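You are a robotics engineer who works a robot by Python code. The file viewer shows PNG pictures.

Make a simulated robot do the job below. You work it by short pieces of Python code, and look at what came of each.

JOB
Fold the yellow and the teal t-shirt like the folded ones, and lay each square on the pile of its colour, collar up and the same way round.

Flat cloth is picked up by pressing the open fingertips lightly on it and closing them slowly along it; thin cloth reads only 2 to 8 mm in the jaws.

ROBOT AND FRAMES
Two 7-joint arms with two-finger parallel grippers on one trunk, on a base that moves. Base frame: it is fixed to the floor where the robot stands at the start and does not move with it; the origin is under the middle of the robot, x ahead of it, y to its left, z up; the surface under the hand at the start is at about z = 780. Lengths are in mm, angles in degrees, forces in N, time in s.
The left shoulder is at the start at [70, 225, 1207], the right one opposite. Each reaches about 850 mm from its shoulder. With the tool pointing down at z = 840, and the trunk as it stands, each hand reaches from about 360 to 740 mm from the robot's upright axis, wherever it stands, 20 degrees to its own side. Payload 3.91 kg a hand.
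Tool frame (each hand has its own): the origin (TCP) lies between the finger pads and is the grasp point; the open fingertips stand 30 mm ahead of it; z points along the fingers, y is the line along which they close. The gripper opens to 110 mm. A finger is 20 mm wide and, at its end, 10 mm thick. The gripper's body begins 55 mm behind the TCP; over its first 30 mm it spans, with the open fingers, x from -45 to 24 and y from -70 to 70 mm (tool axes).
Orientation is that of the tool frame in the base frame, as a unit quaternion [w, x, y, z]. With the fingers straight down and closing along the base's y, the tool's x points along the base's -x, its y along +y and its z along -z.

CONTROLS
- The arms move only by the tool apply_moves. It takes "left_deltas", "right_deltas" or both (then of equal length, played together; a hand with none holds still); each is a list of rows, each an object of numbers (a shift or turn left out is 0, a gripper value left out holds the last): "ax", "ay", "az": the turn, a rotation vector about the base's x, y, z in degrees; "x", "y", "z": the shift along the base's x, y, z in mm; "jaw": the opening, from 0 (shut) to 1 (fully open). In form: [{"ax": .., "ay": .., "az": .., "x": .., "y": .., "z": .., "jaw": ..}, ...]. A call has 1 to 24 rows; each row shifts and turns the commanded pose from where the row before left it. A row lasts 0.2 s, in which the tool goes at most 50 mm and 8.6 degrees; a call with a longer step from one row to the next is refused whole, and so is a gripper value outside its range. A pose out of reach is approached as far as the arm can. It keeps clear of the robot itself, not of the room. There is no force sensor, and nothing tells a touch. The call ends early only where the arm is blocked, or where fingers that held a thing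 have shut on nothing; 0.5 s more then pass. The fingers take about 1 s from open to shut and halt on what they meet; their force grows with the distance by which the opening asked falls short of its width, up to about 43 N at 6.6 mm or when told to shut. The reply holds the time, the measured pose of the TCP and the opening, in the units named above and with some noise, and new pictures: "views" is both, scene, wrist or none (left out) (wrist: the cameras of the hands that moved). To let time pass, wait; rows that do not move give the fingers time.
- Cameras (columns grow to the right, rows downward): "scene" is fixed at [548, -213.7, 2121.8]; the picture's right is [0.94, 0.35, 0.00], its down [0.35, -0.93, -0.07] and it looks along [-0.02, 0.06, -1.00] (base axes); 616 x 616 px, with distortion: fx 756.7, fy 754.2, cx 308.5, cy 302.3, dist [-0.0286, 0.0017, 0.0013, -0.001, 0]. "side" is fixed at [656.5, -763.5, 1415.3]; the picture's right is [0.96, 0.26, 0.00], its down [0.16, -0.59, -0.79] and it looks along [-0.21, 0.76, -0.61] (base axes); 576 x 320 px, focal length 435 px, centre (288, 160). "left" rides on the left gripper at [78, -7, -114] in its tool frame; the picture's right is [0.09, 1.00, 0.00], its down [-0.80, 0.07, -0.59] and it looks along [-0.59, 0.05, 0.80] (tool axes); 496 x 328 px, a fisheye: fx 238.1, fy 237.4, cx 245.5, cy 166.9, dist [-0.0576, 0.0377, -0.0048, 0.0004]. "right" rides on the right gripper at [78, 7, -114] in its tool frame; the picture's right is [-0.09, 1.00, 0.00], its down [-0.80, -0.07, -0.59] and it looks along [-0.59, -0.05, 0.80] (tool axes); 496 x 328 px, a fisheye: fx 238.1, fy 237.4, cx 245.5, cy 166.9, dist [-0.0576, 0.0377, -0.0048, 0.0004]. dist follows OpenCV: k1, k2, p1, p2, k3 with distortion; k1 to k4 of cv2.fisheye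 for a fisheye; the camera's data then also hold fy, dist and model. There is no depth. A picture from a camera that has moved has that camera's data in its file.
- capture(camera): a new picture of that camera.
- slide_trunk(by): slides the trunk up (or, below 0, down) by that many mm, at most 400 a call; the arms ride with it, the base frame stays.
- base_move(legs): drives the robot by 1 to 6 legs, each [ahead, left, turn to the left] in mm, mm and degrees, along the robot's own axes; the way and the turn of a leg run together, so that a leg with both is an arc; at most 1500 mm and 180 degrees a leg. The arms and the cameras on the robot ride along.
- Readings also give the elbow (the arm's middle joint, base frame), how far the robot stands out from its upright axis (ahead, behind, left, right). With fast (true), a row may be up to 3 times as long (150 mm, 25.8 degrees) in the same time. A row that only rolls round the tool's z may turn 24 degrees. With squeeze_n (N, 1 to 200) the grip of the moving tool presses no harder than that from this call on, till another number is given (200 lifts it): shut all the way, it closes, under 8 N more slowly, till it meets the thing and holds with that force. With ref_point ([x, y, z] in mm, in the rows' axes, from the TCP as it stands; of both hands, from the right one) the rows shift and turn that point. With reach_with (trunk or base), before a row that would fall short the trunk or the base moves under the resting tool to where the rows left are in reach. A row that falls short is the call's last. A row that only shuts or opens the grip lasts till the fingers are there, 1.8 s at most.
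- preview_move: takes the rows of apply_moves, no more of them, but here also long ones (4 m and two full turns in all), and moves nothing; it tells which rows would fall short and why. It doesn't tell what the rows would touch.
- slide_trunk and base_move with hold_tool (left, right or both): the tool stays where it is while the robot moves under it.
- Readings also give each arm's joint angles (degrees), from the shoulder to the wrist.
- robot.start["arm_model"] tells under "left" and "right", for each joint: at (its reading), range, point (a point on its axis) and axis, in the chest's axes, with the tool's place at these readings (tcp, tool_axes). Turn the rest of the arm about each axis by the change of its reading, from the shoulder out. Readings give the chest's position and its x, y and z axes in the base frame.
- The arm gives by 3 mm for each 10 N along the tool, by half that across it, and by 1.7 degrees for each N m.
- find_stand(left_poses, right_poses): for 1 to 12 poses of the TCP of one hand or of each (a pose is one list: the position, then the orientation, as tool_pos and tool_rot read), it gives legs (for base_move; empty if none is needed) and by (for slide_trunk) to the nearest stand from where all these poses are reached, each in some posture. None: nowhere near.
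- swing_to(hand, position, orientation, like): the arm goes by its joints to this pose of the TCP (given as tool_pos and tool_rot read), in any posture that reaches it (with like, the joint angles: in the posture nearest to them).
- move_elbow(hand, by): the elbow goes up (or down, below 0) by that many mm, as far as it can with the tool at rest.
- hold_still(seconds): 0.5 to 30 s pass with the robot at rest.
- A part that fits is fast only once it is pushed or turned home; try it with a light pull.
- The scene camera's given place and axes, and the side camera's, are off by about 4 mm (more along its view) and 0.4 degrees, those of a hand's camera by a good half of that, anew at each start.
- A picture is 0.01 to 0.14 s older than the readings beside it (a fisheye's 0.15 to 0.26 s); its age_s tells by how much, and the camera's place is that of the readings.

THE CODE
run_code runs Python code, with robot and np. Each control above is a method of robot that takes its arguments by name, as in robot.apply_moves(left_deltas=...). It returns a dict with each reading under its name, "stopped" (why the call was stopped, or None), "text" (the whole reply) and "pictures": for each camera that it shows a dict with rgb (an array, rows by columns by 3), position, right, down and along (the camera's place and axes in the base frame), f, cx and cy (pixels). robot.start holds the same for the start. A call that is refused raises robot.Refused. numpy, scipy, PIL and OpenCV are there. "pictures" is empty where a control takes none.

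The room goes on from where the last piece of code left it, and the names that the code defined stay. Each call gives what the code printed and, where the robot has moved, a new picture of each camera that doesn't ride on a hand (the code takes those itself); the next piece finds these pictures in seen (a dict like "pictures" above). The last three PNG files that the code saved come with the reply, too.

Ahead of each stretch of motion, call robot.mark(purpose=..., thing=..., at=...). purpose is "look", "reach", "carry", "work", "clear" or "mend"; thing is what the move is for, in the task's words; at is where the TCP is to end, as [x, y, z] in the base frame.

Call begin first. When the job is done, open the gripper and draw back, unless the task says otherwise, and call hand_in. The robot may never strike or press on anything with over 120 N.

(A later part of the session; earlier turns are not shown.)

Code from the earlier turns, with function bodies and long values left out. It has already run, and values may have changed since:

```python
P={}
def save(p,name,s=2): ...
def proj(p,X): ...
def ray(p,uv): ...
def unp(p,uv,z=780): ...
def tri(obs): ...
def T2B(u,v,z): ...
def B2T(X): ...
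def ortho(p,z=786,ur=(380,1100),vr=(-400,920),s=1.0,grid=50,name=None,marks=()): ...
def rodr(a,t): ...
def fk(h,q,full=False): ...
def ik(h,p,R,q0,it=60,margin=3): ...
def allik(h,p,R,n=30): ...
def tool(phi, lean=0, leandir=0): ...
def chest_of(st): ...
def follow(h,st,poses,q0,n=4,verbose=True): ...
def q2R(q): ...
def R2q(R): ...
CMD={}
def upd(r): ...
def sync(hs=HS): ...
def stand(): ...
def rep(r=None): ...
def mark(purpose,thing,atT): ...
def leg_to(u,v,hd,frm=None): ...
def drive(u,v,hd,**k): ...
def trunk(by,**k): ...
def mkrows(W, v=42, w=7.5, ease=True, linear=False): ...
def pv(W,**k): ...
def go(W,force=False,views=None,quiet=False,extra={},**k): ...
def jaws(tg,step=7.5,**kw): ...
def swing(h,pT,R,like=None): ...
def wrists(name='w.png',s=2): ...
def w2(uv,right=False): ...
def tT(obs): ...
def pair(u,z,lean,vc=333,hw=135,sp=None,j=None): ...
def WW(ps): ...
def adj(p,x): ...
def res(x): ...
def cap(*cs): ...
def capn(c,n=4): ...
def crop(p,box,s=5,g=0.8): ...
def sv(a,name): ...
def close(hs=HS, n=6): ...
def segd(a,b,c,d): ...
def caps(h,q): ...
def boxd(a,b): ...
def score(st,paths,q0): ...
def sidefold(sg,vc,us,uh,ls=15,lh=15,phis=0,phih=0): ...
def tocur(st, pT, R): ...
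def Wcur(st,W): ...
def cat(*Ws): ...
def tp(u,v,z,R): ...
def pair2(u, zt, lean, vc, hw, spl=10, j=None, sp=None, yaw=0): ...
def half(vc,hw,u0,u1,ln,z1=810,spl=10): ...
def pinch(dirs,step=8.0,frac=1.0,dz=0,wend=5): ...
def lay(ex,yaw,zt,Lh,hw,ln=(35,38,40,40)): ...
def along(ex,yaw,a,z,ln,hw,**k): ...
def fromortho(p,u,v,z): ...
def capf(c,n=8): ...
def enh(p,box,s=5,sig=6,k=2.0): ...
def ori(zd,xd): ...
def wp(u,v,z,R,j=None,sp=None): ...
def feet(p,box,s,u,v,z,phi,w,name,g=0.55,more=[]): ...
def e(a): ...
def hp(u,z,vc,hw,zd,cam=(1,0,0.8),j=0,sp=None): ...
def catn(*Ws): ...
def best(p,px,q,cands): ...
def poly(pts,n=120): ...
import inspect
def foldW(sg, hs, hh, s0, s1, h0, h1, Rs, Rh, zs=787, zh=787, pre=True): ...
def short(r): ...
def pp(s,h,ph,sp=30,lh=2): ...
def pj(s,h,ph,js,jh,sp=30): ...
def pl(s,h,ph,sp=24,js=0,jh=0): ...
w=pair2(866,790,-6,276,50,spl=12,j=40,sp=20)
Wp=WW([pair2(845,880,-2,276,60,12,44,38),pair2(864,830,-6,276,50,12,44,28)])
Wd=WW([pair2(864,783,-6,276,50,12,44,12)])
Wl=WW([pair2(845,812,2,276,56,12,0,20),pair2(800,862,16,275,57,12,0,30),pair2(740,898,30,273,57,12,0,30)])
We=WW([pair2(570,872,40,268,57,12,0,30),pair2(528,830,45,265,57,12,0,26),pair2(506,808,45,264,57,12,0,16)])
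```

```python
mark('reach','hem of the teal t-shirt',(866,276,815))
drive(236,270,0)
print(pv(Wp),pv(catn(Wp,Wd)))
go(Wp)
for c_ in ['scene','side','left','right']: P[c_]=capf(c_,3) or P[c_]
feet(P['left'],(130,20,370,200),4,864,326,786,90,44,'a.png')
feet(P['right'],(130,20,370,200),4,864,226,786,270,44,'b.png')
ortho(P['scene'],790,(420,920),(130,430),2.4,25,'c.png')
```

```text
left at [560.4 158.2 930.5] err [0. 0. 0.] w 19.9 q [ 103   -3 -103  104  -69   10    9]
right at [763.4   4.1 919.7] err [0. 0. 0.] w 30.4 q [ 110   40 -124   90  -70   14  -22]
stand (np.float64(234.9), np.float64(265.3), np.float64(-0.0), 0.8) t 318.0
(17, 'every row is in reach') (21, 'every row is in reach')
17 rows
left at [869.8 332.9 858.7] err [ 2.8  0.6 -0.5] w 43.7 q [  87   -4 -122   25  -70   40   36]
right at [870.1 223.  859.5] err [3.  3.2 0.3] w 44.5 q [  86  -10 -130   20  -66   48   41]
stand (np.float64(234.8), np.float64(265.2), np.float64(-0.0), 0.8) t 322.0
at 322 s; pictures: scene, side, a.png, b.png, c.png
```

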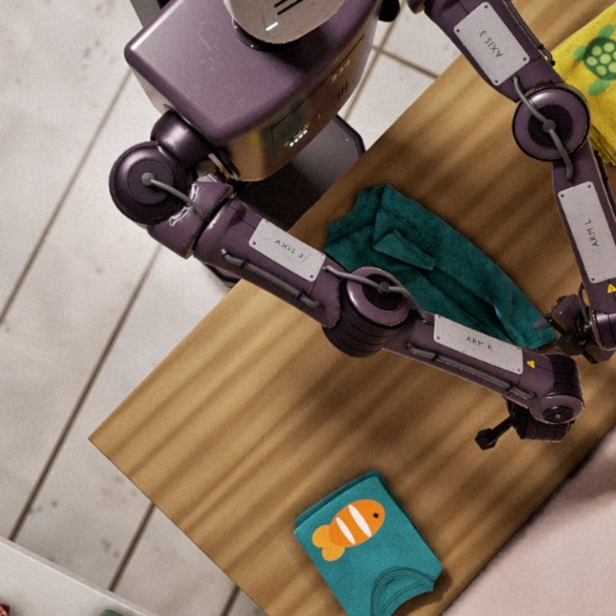

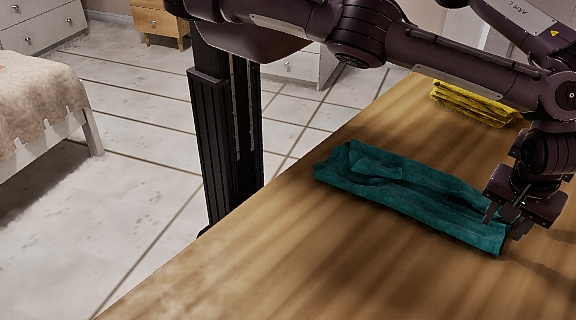

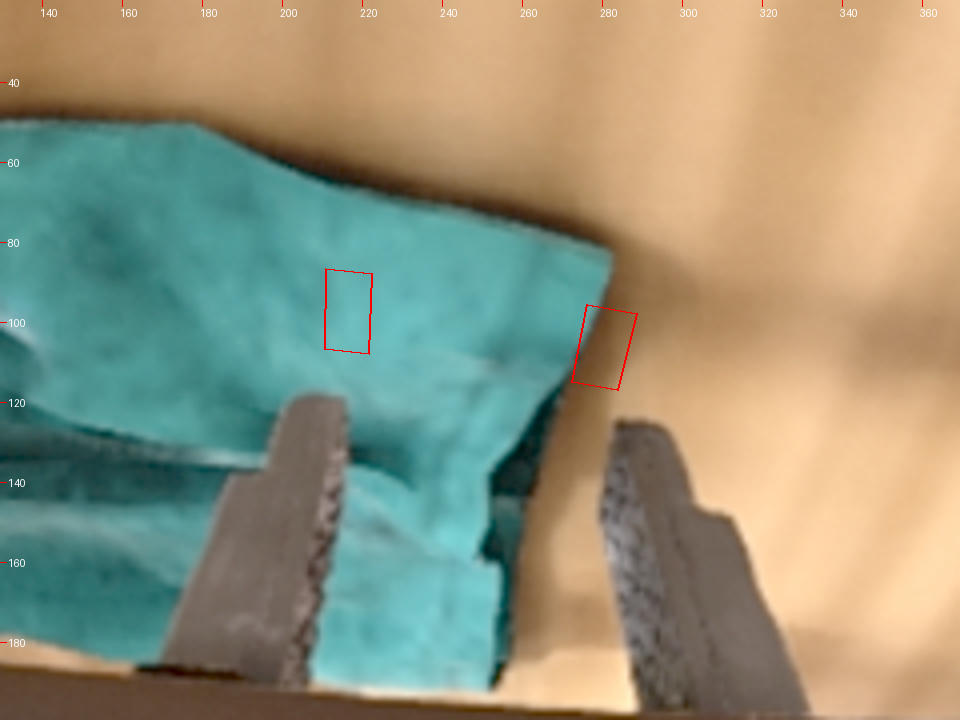

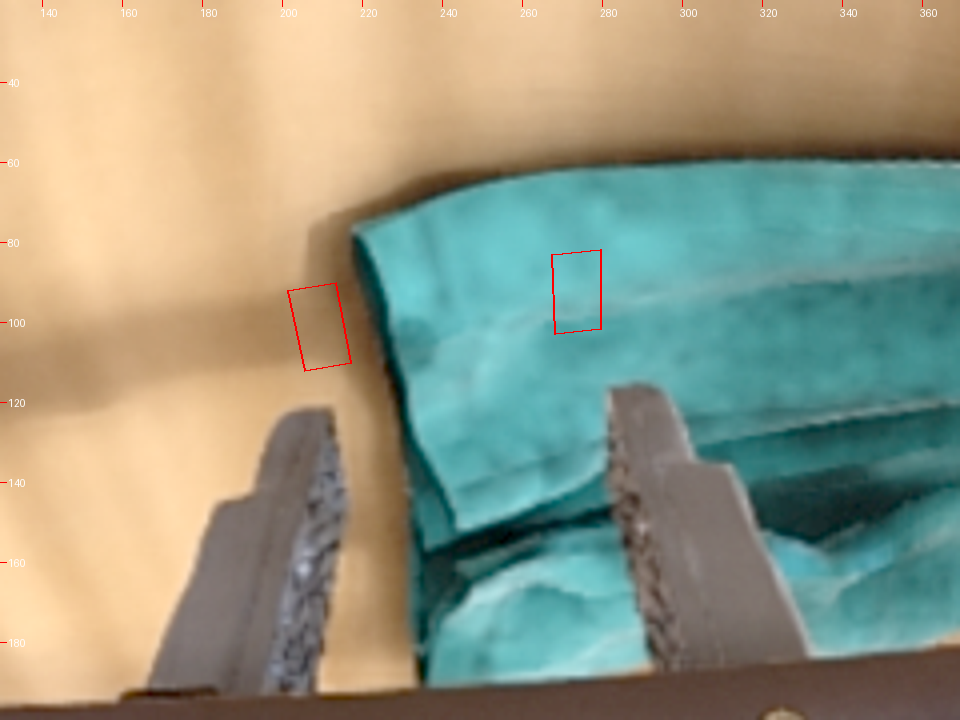

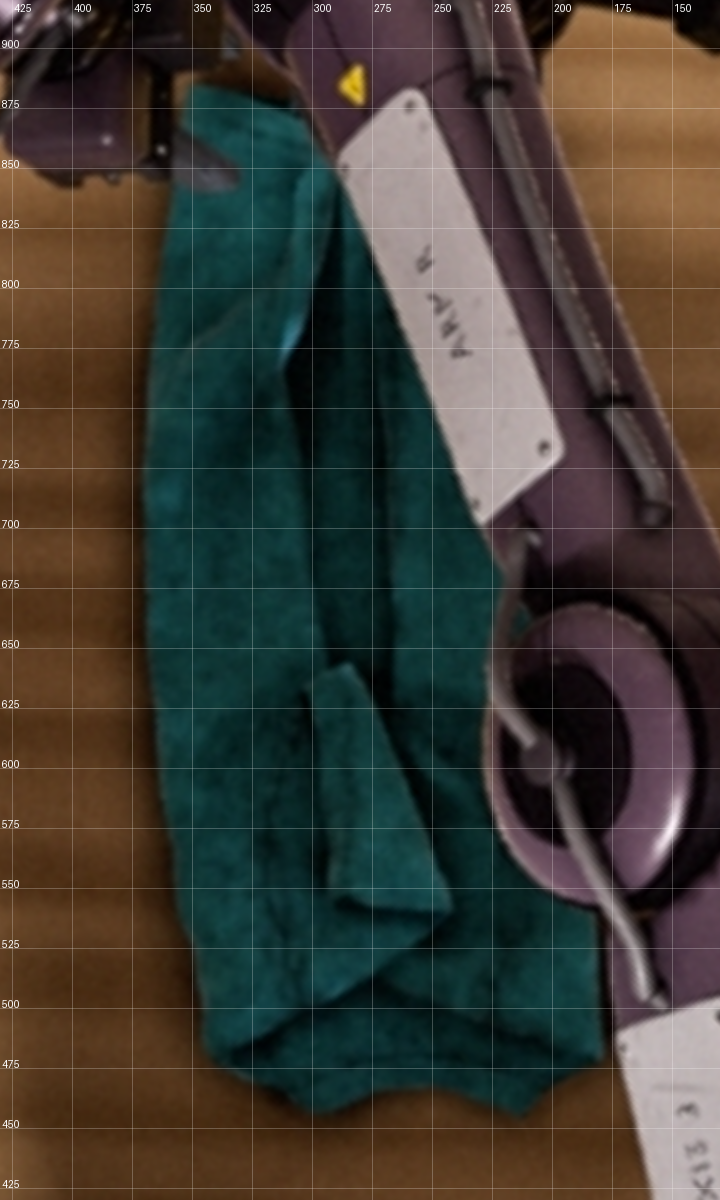

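```python
def pr(ul,ur,z,le,vl,vr,spl,j,sp):
    a=pair2(ul,z,le,vl-50,50,spl,j,sp)[0]; b=pair2(ur,z,le,vr+50,50,spl,j,sp)[1]
    return {'left':[a],'right':[b]}
Wd=catn(pr(868,861,802,-6,328,224,12,44,18),pr(868,861,783.5,-6,328,224,12,44,10))
print(pv(Wd))
print(pv(catn(pr(873,866,802,-6,328,224,12,44,18),pr(873,866,780,-6,328,224,12,44,10))))
```

```text
(5, 'every row is in reach')
(5, 'every row is in reach')
at 322 s; pictures: scene, side
```

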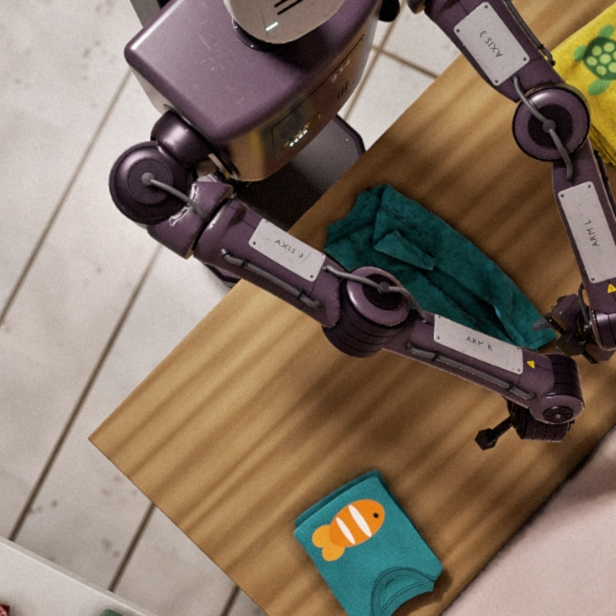

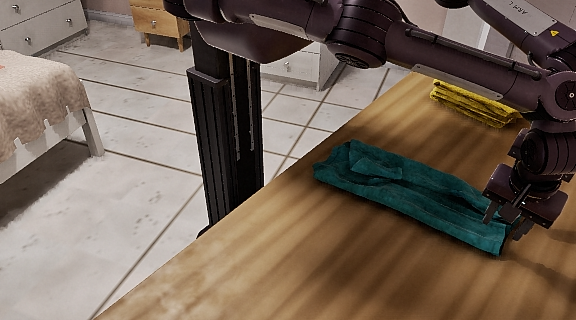

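```python
go(Wd)
for c_ in ['left','right']: P[c_]=capf(c_,3) or P[c_]
wrists()
```

```text
5 rows
left at [874.  334.8 814.4] err [3.  0.5 1.7] w 43.7 q [  82   -7 -136   20  -56   50   46]
right at [866.5 220.  813.7] err [2.4 2.3 1. ] w 34.3 q [  82  -10 -136   21  -56   49   48]
stand (np.float64(234.8), np.float64(265.2), np.float64(-0.0), 1.8) t 323.9
at 325 s; pictures: scene, side, w.png
```

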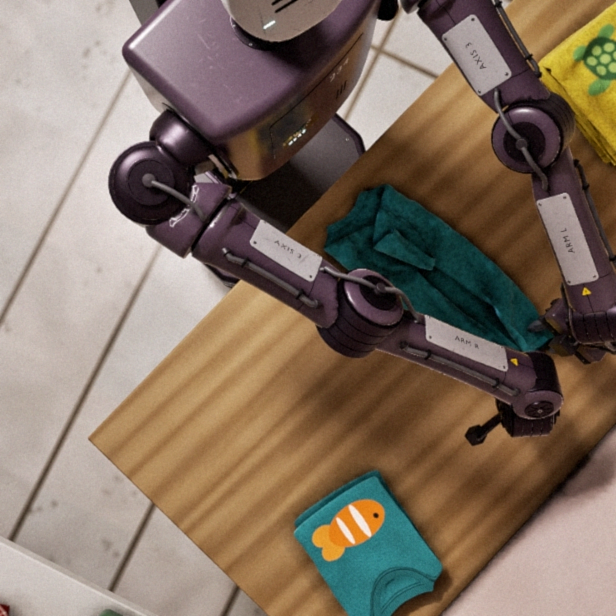

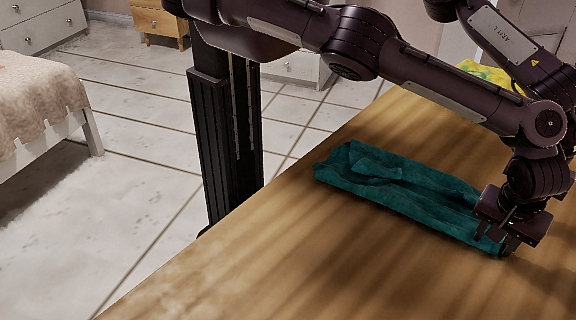

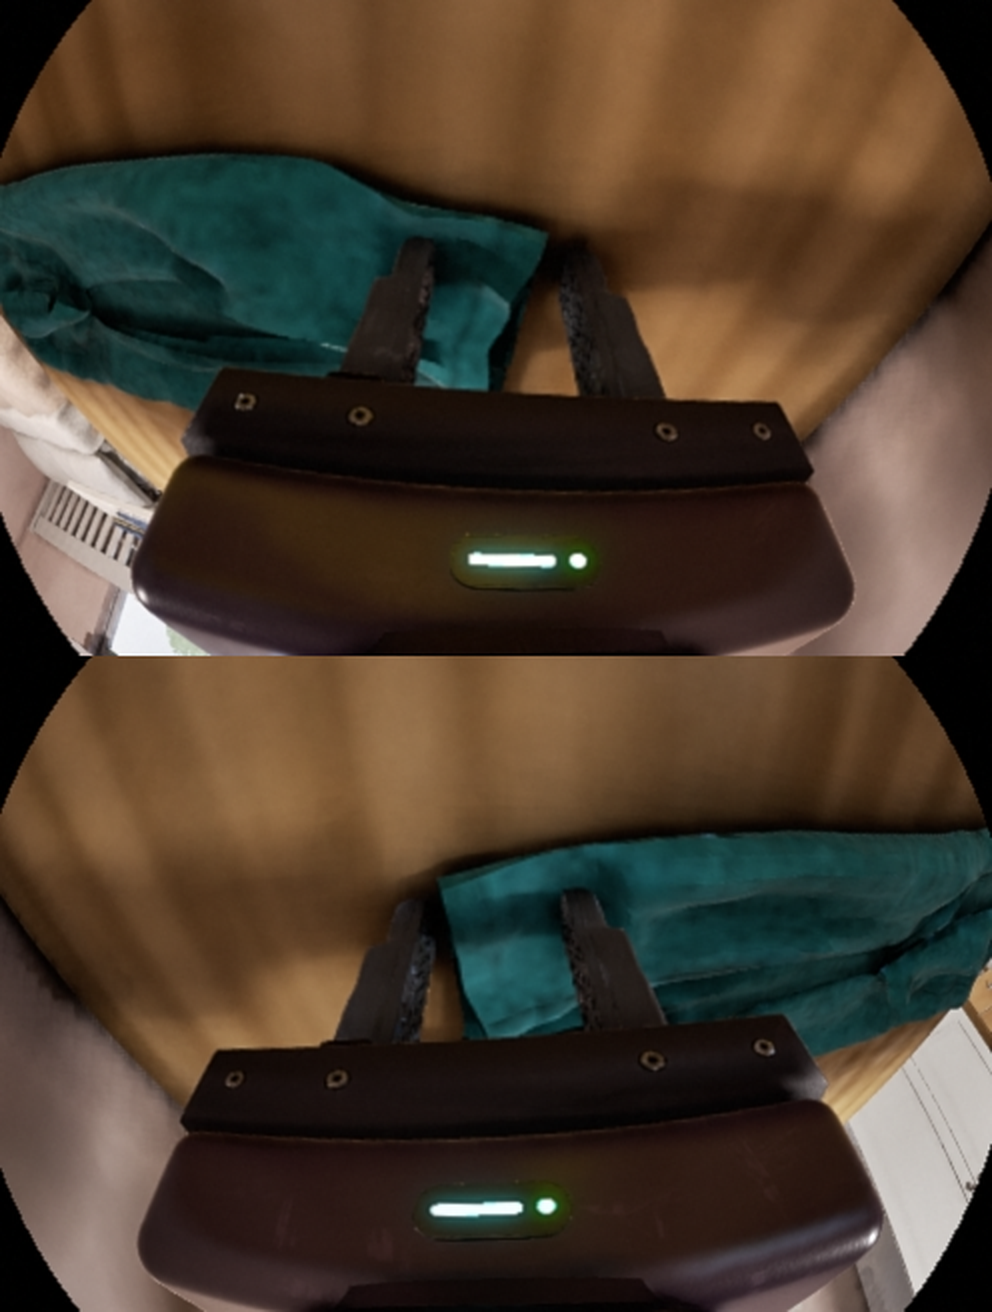

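```python
r=robot.capture(camera='right'); print(r['text'][:900]); print({h:{k:v for k,v in CMD[h].items() if k!='R'} if isinstance(CMD[h],dict) else CMD[h] for h in CMD})
```

```text
taken
{'left': [array([932.37801094, -33.82515609, 812.68367617]), array([[ 0.36329781,  0.9149868 , -0.17553879],
       [ 0.90843808, -0.38970882, -0.15121936],
       [-0.20677273, -0.10452846, -0.97278921]]), np.float64(44.0)], 'right': [array([ 880.29657733, -138.24201465,  812.68367617]), array([[-0.40328712, -0.9149868 , -0.01259614],
       [-0.89140593,  0.38970882,  0.2313493 ],
       [-0.20677273,  0.10452846, -0.97278921]]), np.float64(44.0)]}
at 325 s; pictures: none, as the robot has not moved
```

```python
pinch({'left':(-1,0),'right':(-1,0)},dz=-1,wend=6)
for c_ in ['left','right','side']: P[c_]=capf(c_,3) or P[c_]
wrists()
sv(crop(P['side'],(440,170,560,280),8,0.55),'a.png')
```

```text
left at [855.  335.1 813.9] err [2.9 0.9 2.2] w 3.5 q [  85    1 -122   34  -62   35   42]
right at [848.4 219.9 814.2] err [3.3 2.2 2.5] w 7.4 q [  85   -2 -123   34  -61   36   46]
stand (np.float64(234.8), np.float64(265.2), np.float64(-0.0), 1.8) t 326.7
at 327 s; pictures: scene, side, w.png, a.png
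```

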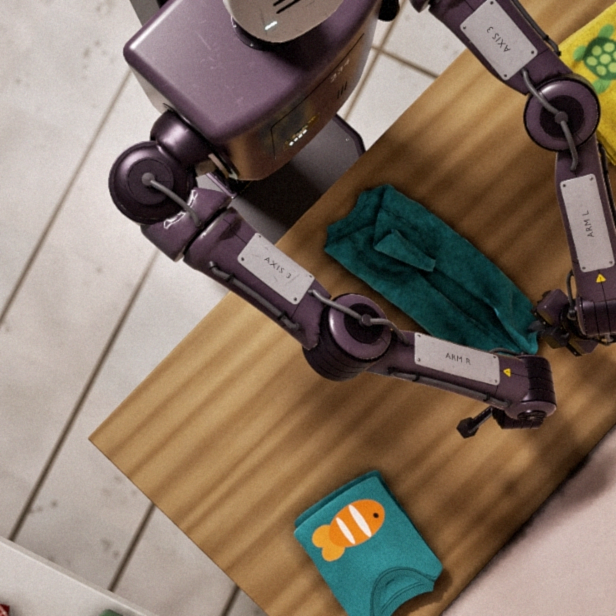

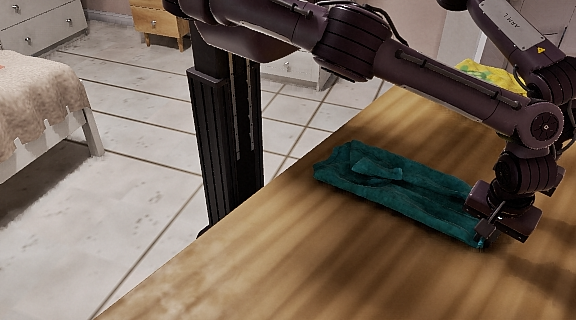

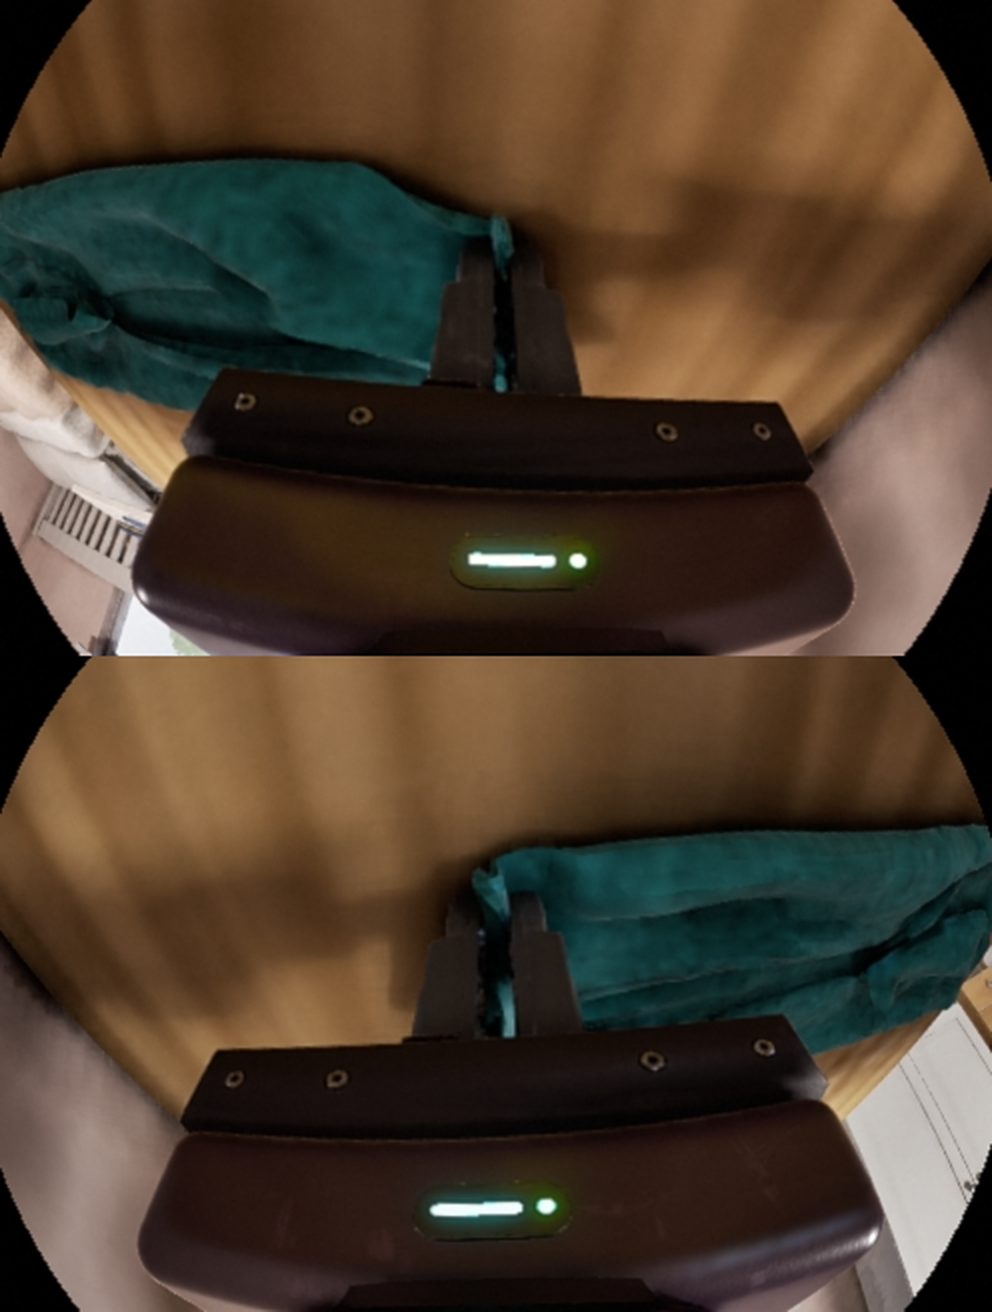

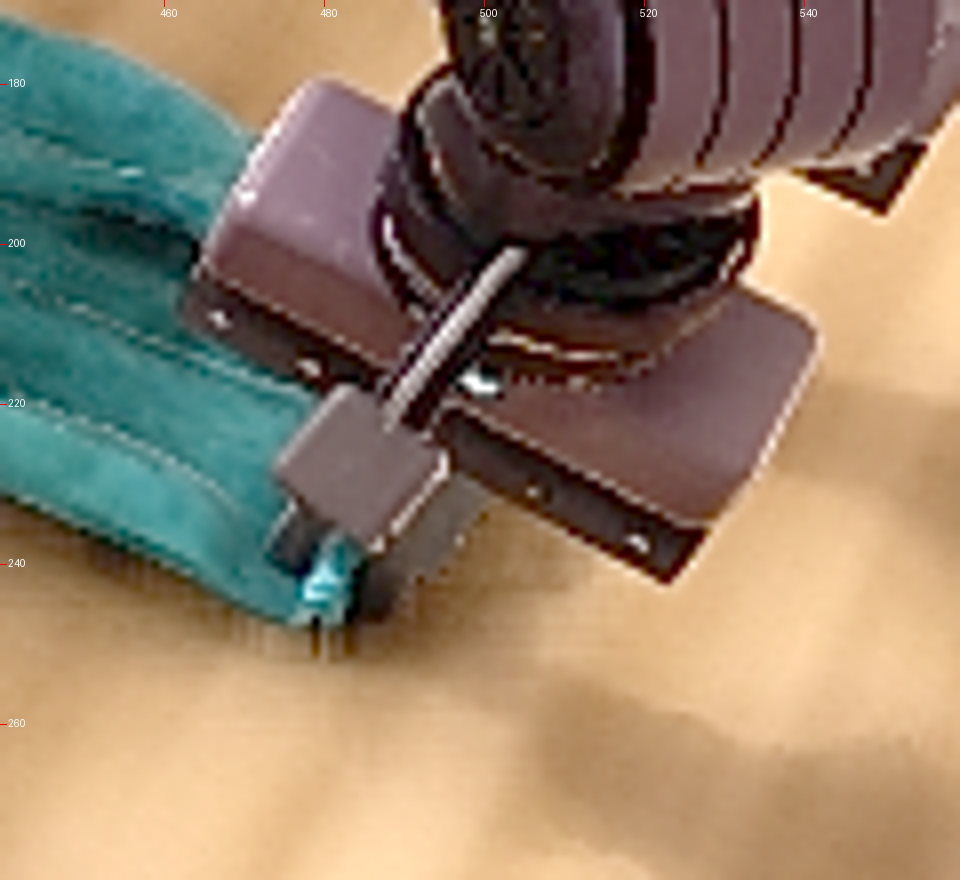

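```python
def pr2(u,z,le,vc,hw,spl,sp,j=0,du=3.3):
    return pr(u+du,u-du,z,le,vc+hw,vc-hw,spl,j,sp)
Wa=catn(pr2(836,812,0,276,54,12,18),pr2(800,858,14,275,58,12,28),pr2(740,888,25,273,59,12,30))
Wb=catn(pr2(675,893,28,271,59,13,30),pr2(610,875,28,268,59,16,30),pr2(560,848,28,265,59,19,26))
Wc=catn(pr2(525,820,28,264,59,20,20),pr2(508,806,28,263,59,20,12))
print(pv(Wa),short(pv(catn(Wa,Wb,Wc))))
mark('work','hem of the teal t-shirt',(508,263,832))
go(Wa)
for c_ in ['left','right','side']: P[c_]=capf(c_,3) or P[c_]
wrists()
sv(crop(P['side'],(290,60,576,290),4,0.55),'a.png')
```

```text
(8, 'every row is in reach') every row is in reach
8 rows
left at [730.7 338.9 913.9] err [-0.2  0.7 -0.7] w 3.5 q [  97   39 -108  114  -56  -21   69]
right at [724.7 208.8 914.6] err [0.4 1.  0. ] w 6.6 q [  97   35 -109  114  -56  -21   71]
stand (np.float64(234.8), np.float64(265.2), np.float64(-0.0), 0.8) t 329.7
at 330 s; pictures: scene, side, w.png, a.png
```

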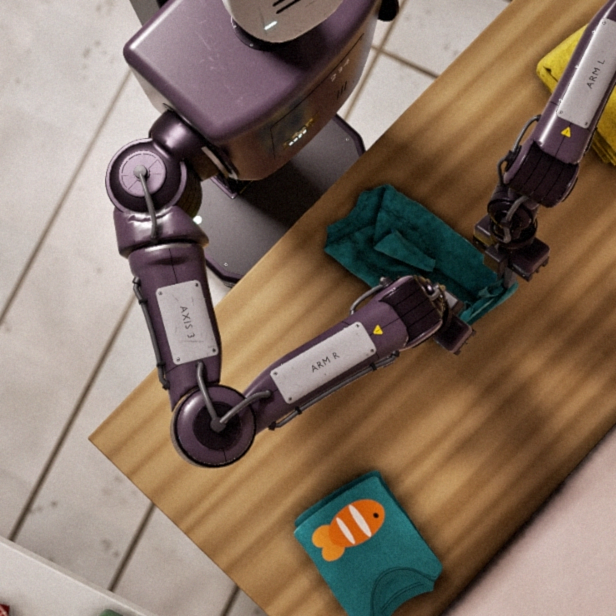

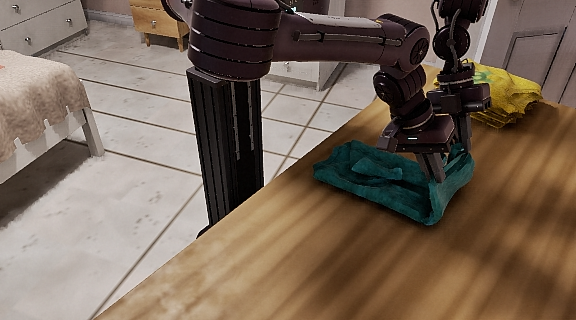

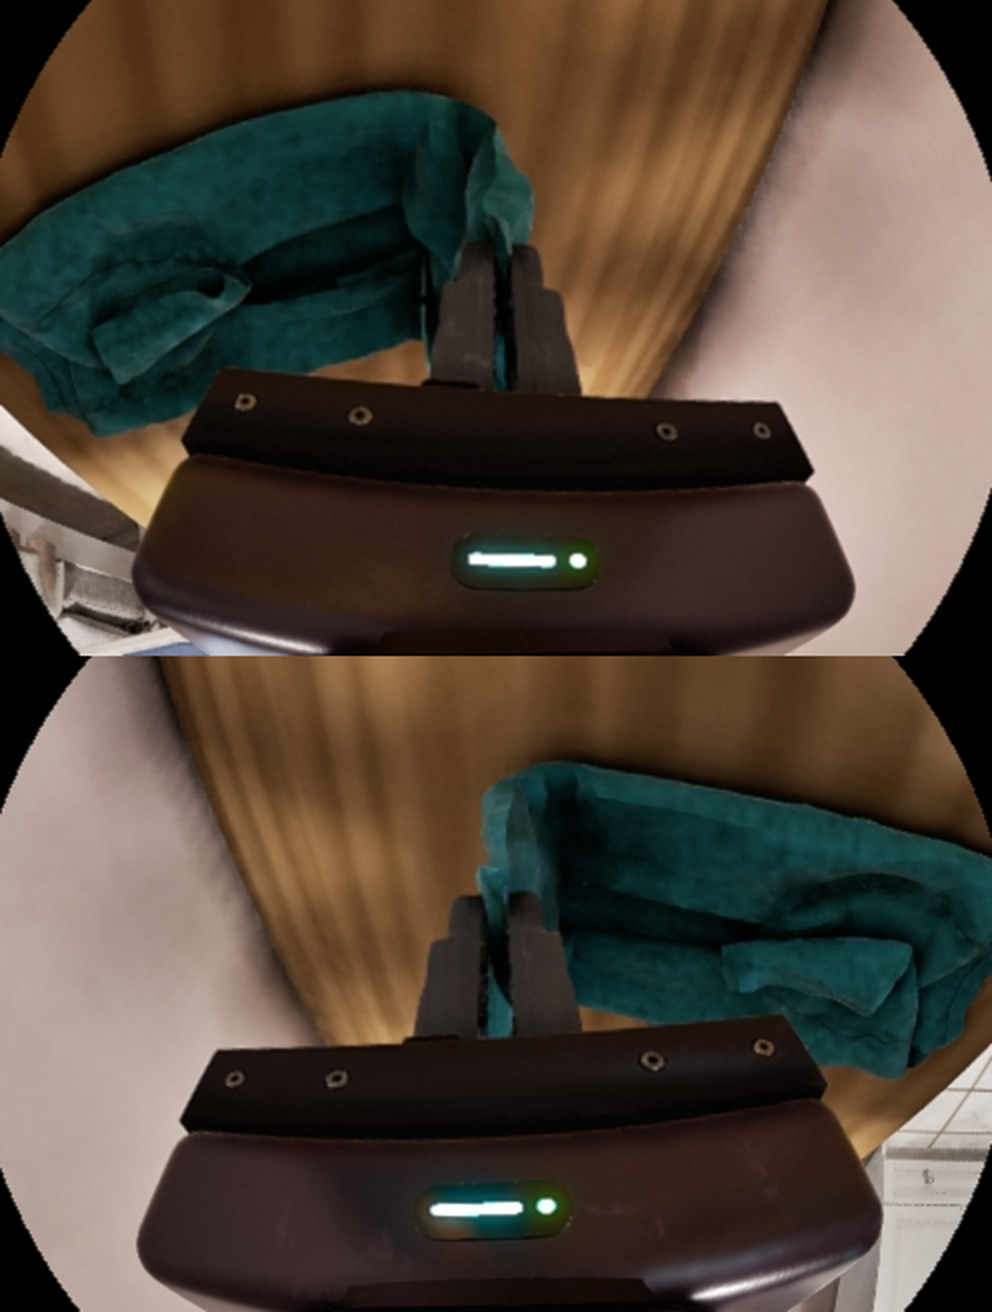

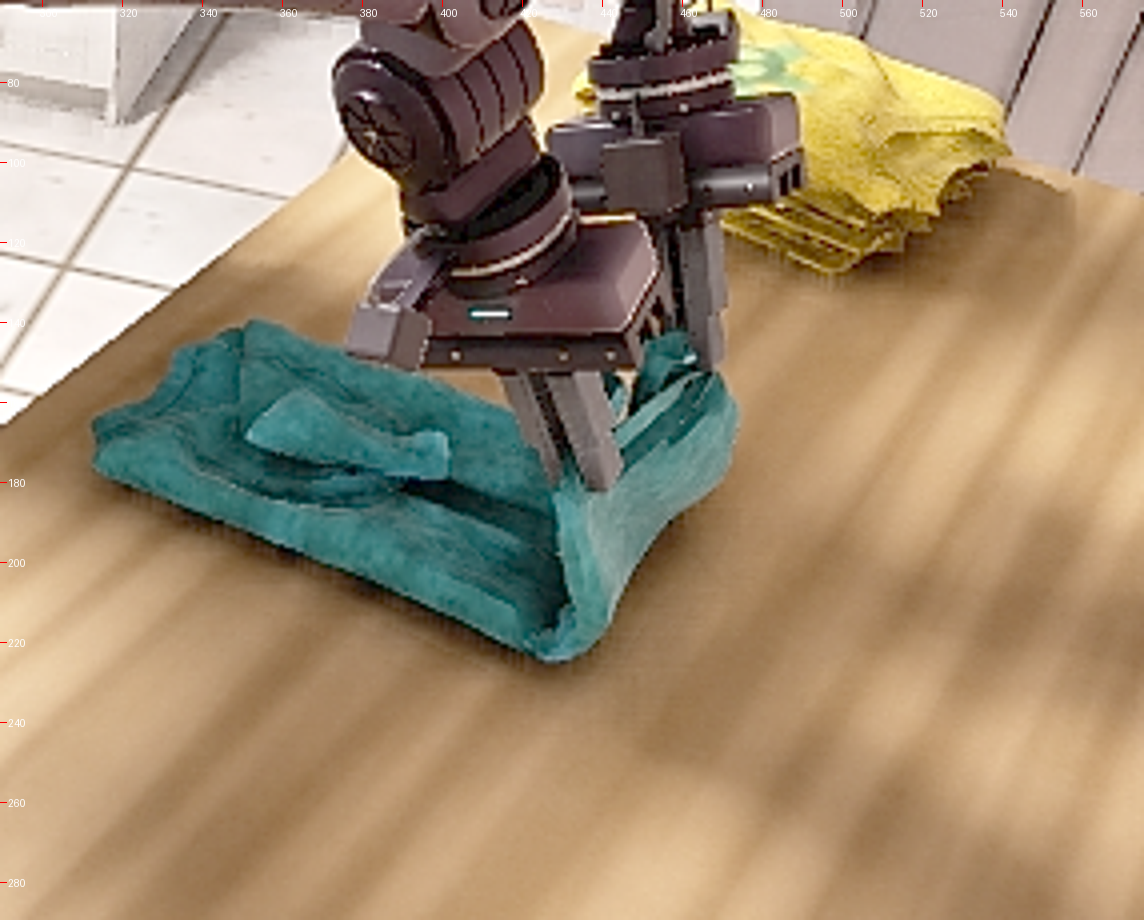

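```python
go(Wb)
for c_ in ['left','right','side','scene']: P[c_]=capf(c_,3) or P[c_]
wrists()
sv(crop(P['side'],(290,90,480,240),6,0.55),'a.png')
ortho(P['scene'],795,(420,760),(130,430),3,25,'c.png')
```

```text
8 rows
left at [549.3 334.5 872.8] err [-0.7  0.7 -0.2] w 3.5 q [  86   49 -120  143  -39  -52   64]
right at [543.9 196.7 873.2] err [0.6 0.4 0.2] w 6.6 q [  88   47 -122  143  -39  -51   66]
stand (np.float64(234.8), np.float64(265.2), np.float64(-0.0), 0.8) t 332.4
at 332 s; pictures: scene, side, w.png, a.png, c.png
```

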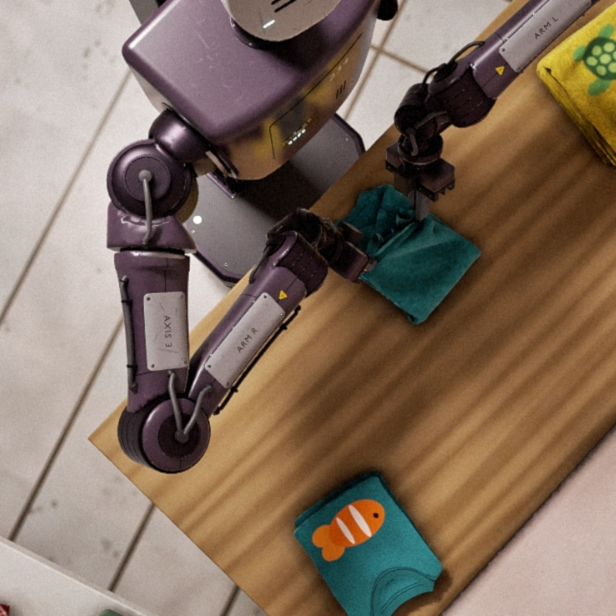

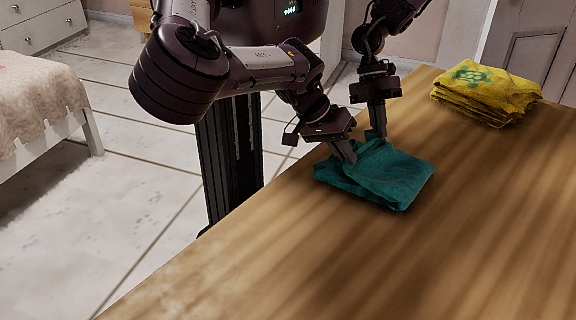

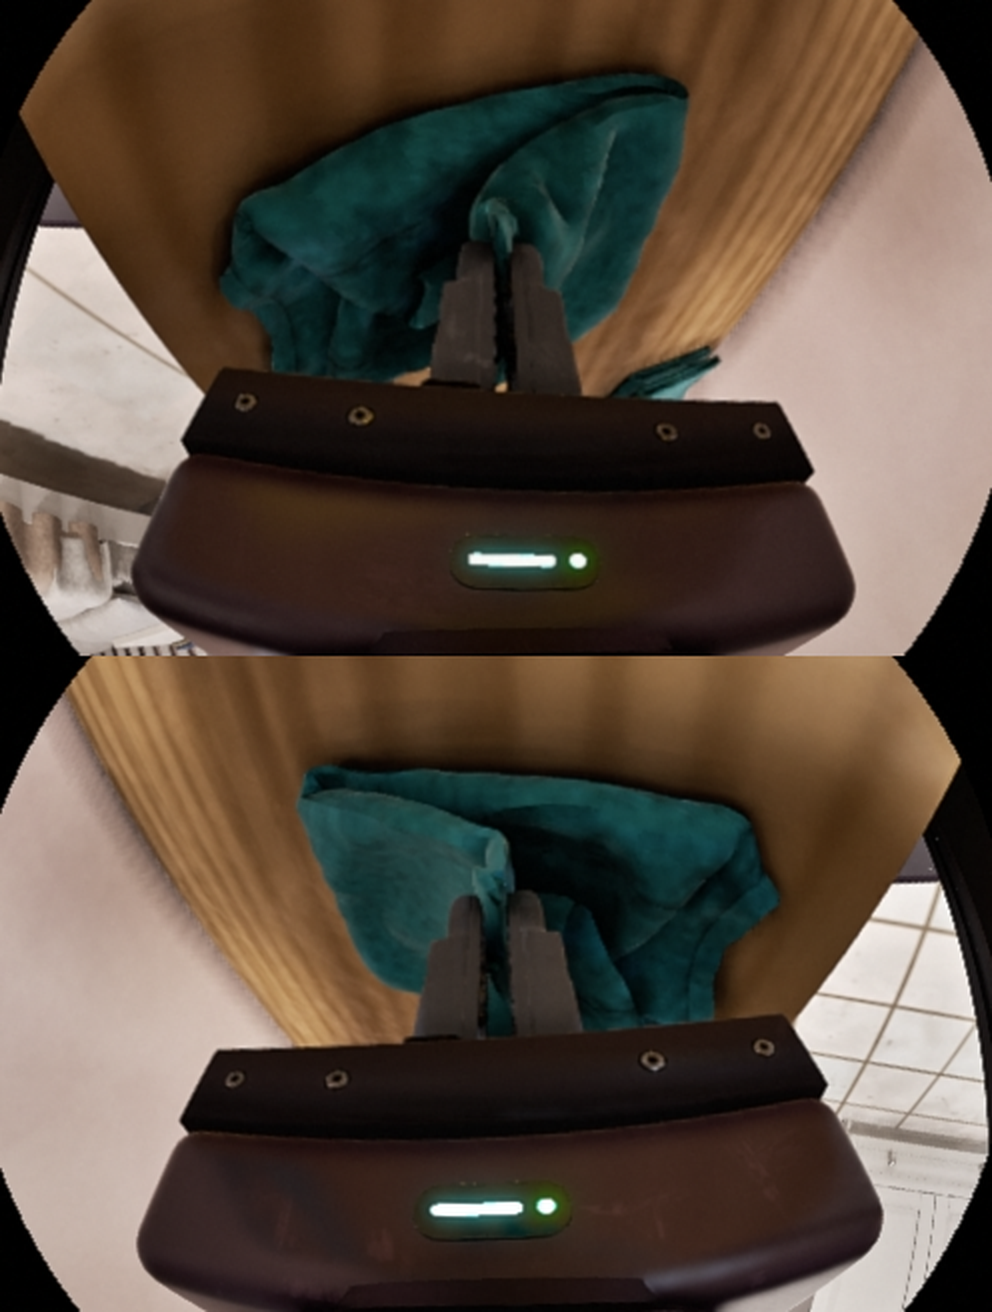

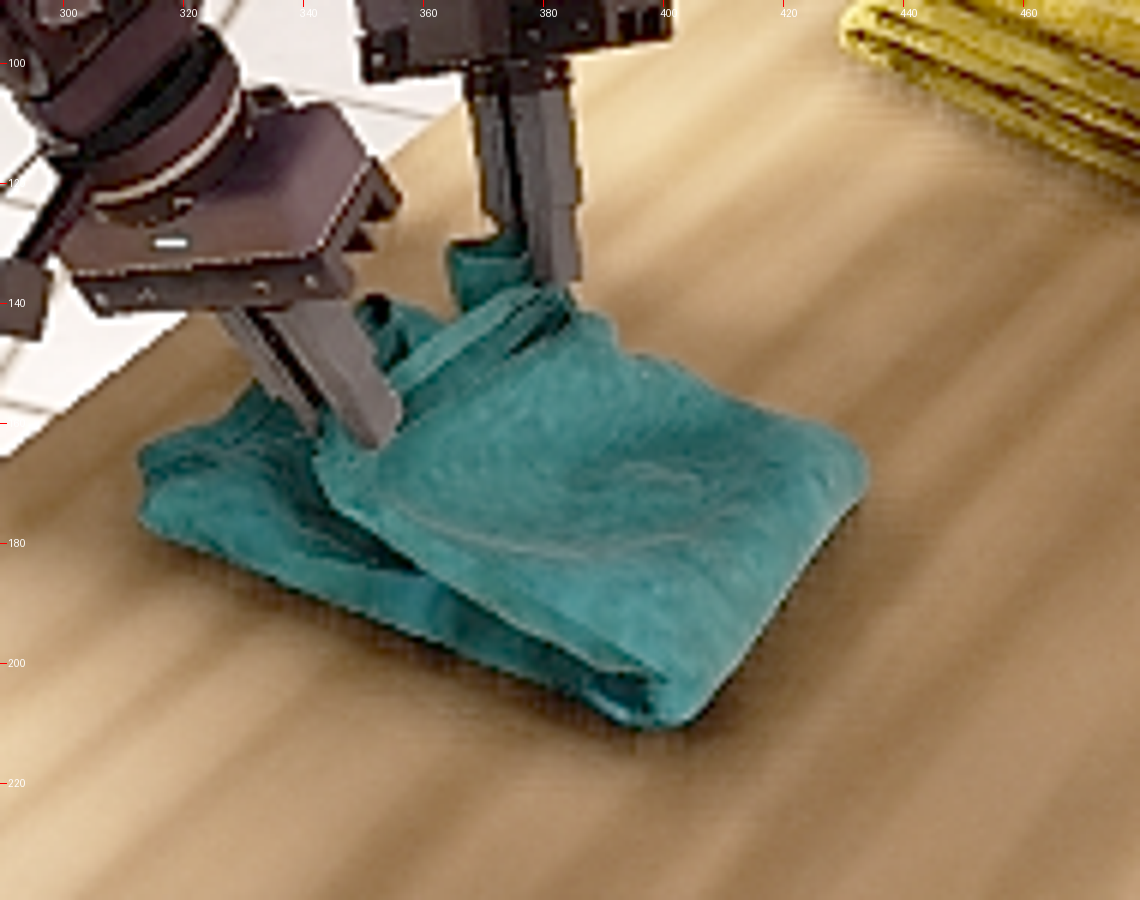

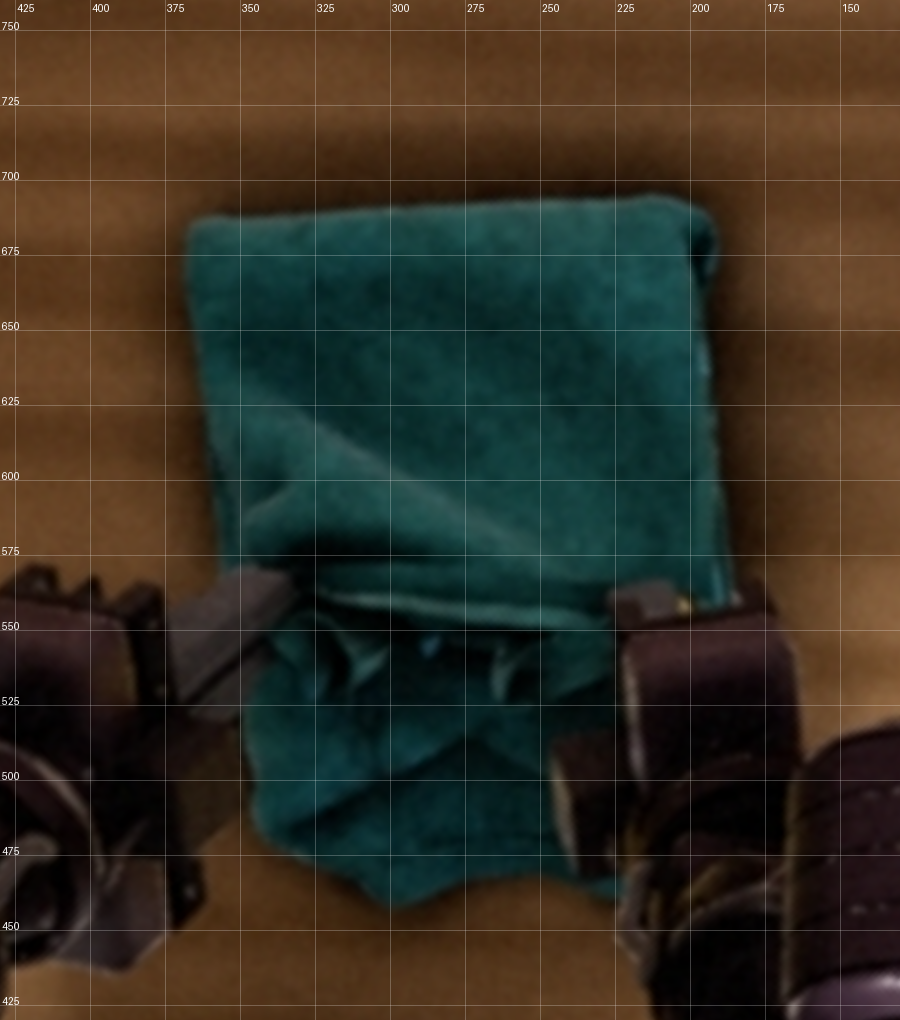

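```python
print(pv(Wc))
go(Wc)
for c_ in ['left','right','side','scene']: P[c_]=capf(c_,3) or P[c_]
wrists()
sv(crop(P['side'],(290,90,480,240),6,0.55),'a.png')
ortho(P['scene'],795,(420,760),(130,430),3,25,'c.png')
```

```text
(6, 'every row is in reach')
6 rows
left at [497.8 332.7 830.9] err [-0.2  0.4  0. ] w 3.5 q [  74   51 -137  142    8  -60   21]
right at [492.3 194.5 831.2] err [0.8 0.7 0.3] w 6.6 q [  75   51 -141  143   12  -60   18]
stand (np.float64(234.8), np.float64(265.2), np.float64(-0.0), -0.2) t 334.5
at 336 s; pictures: scene, side, w.png, a.png, c.png
```

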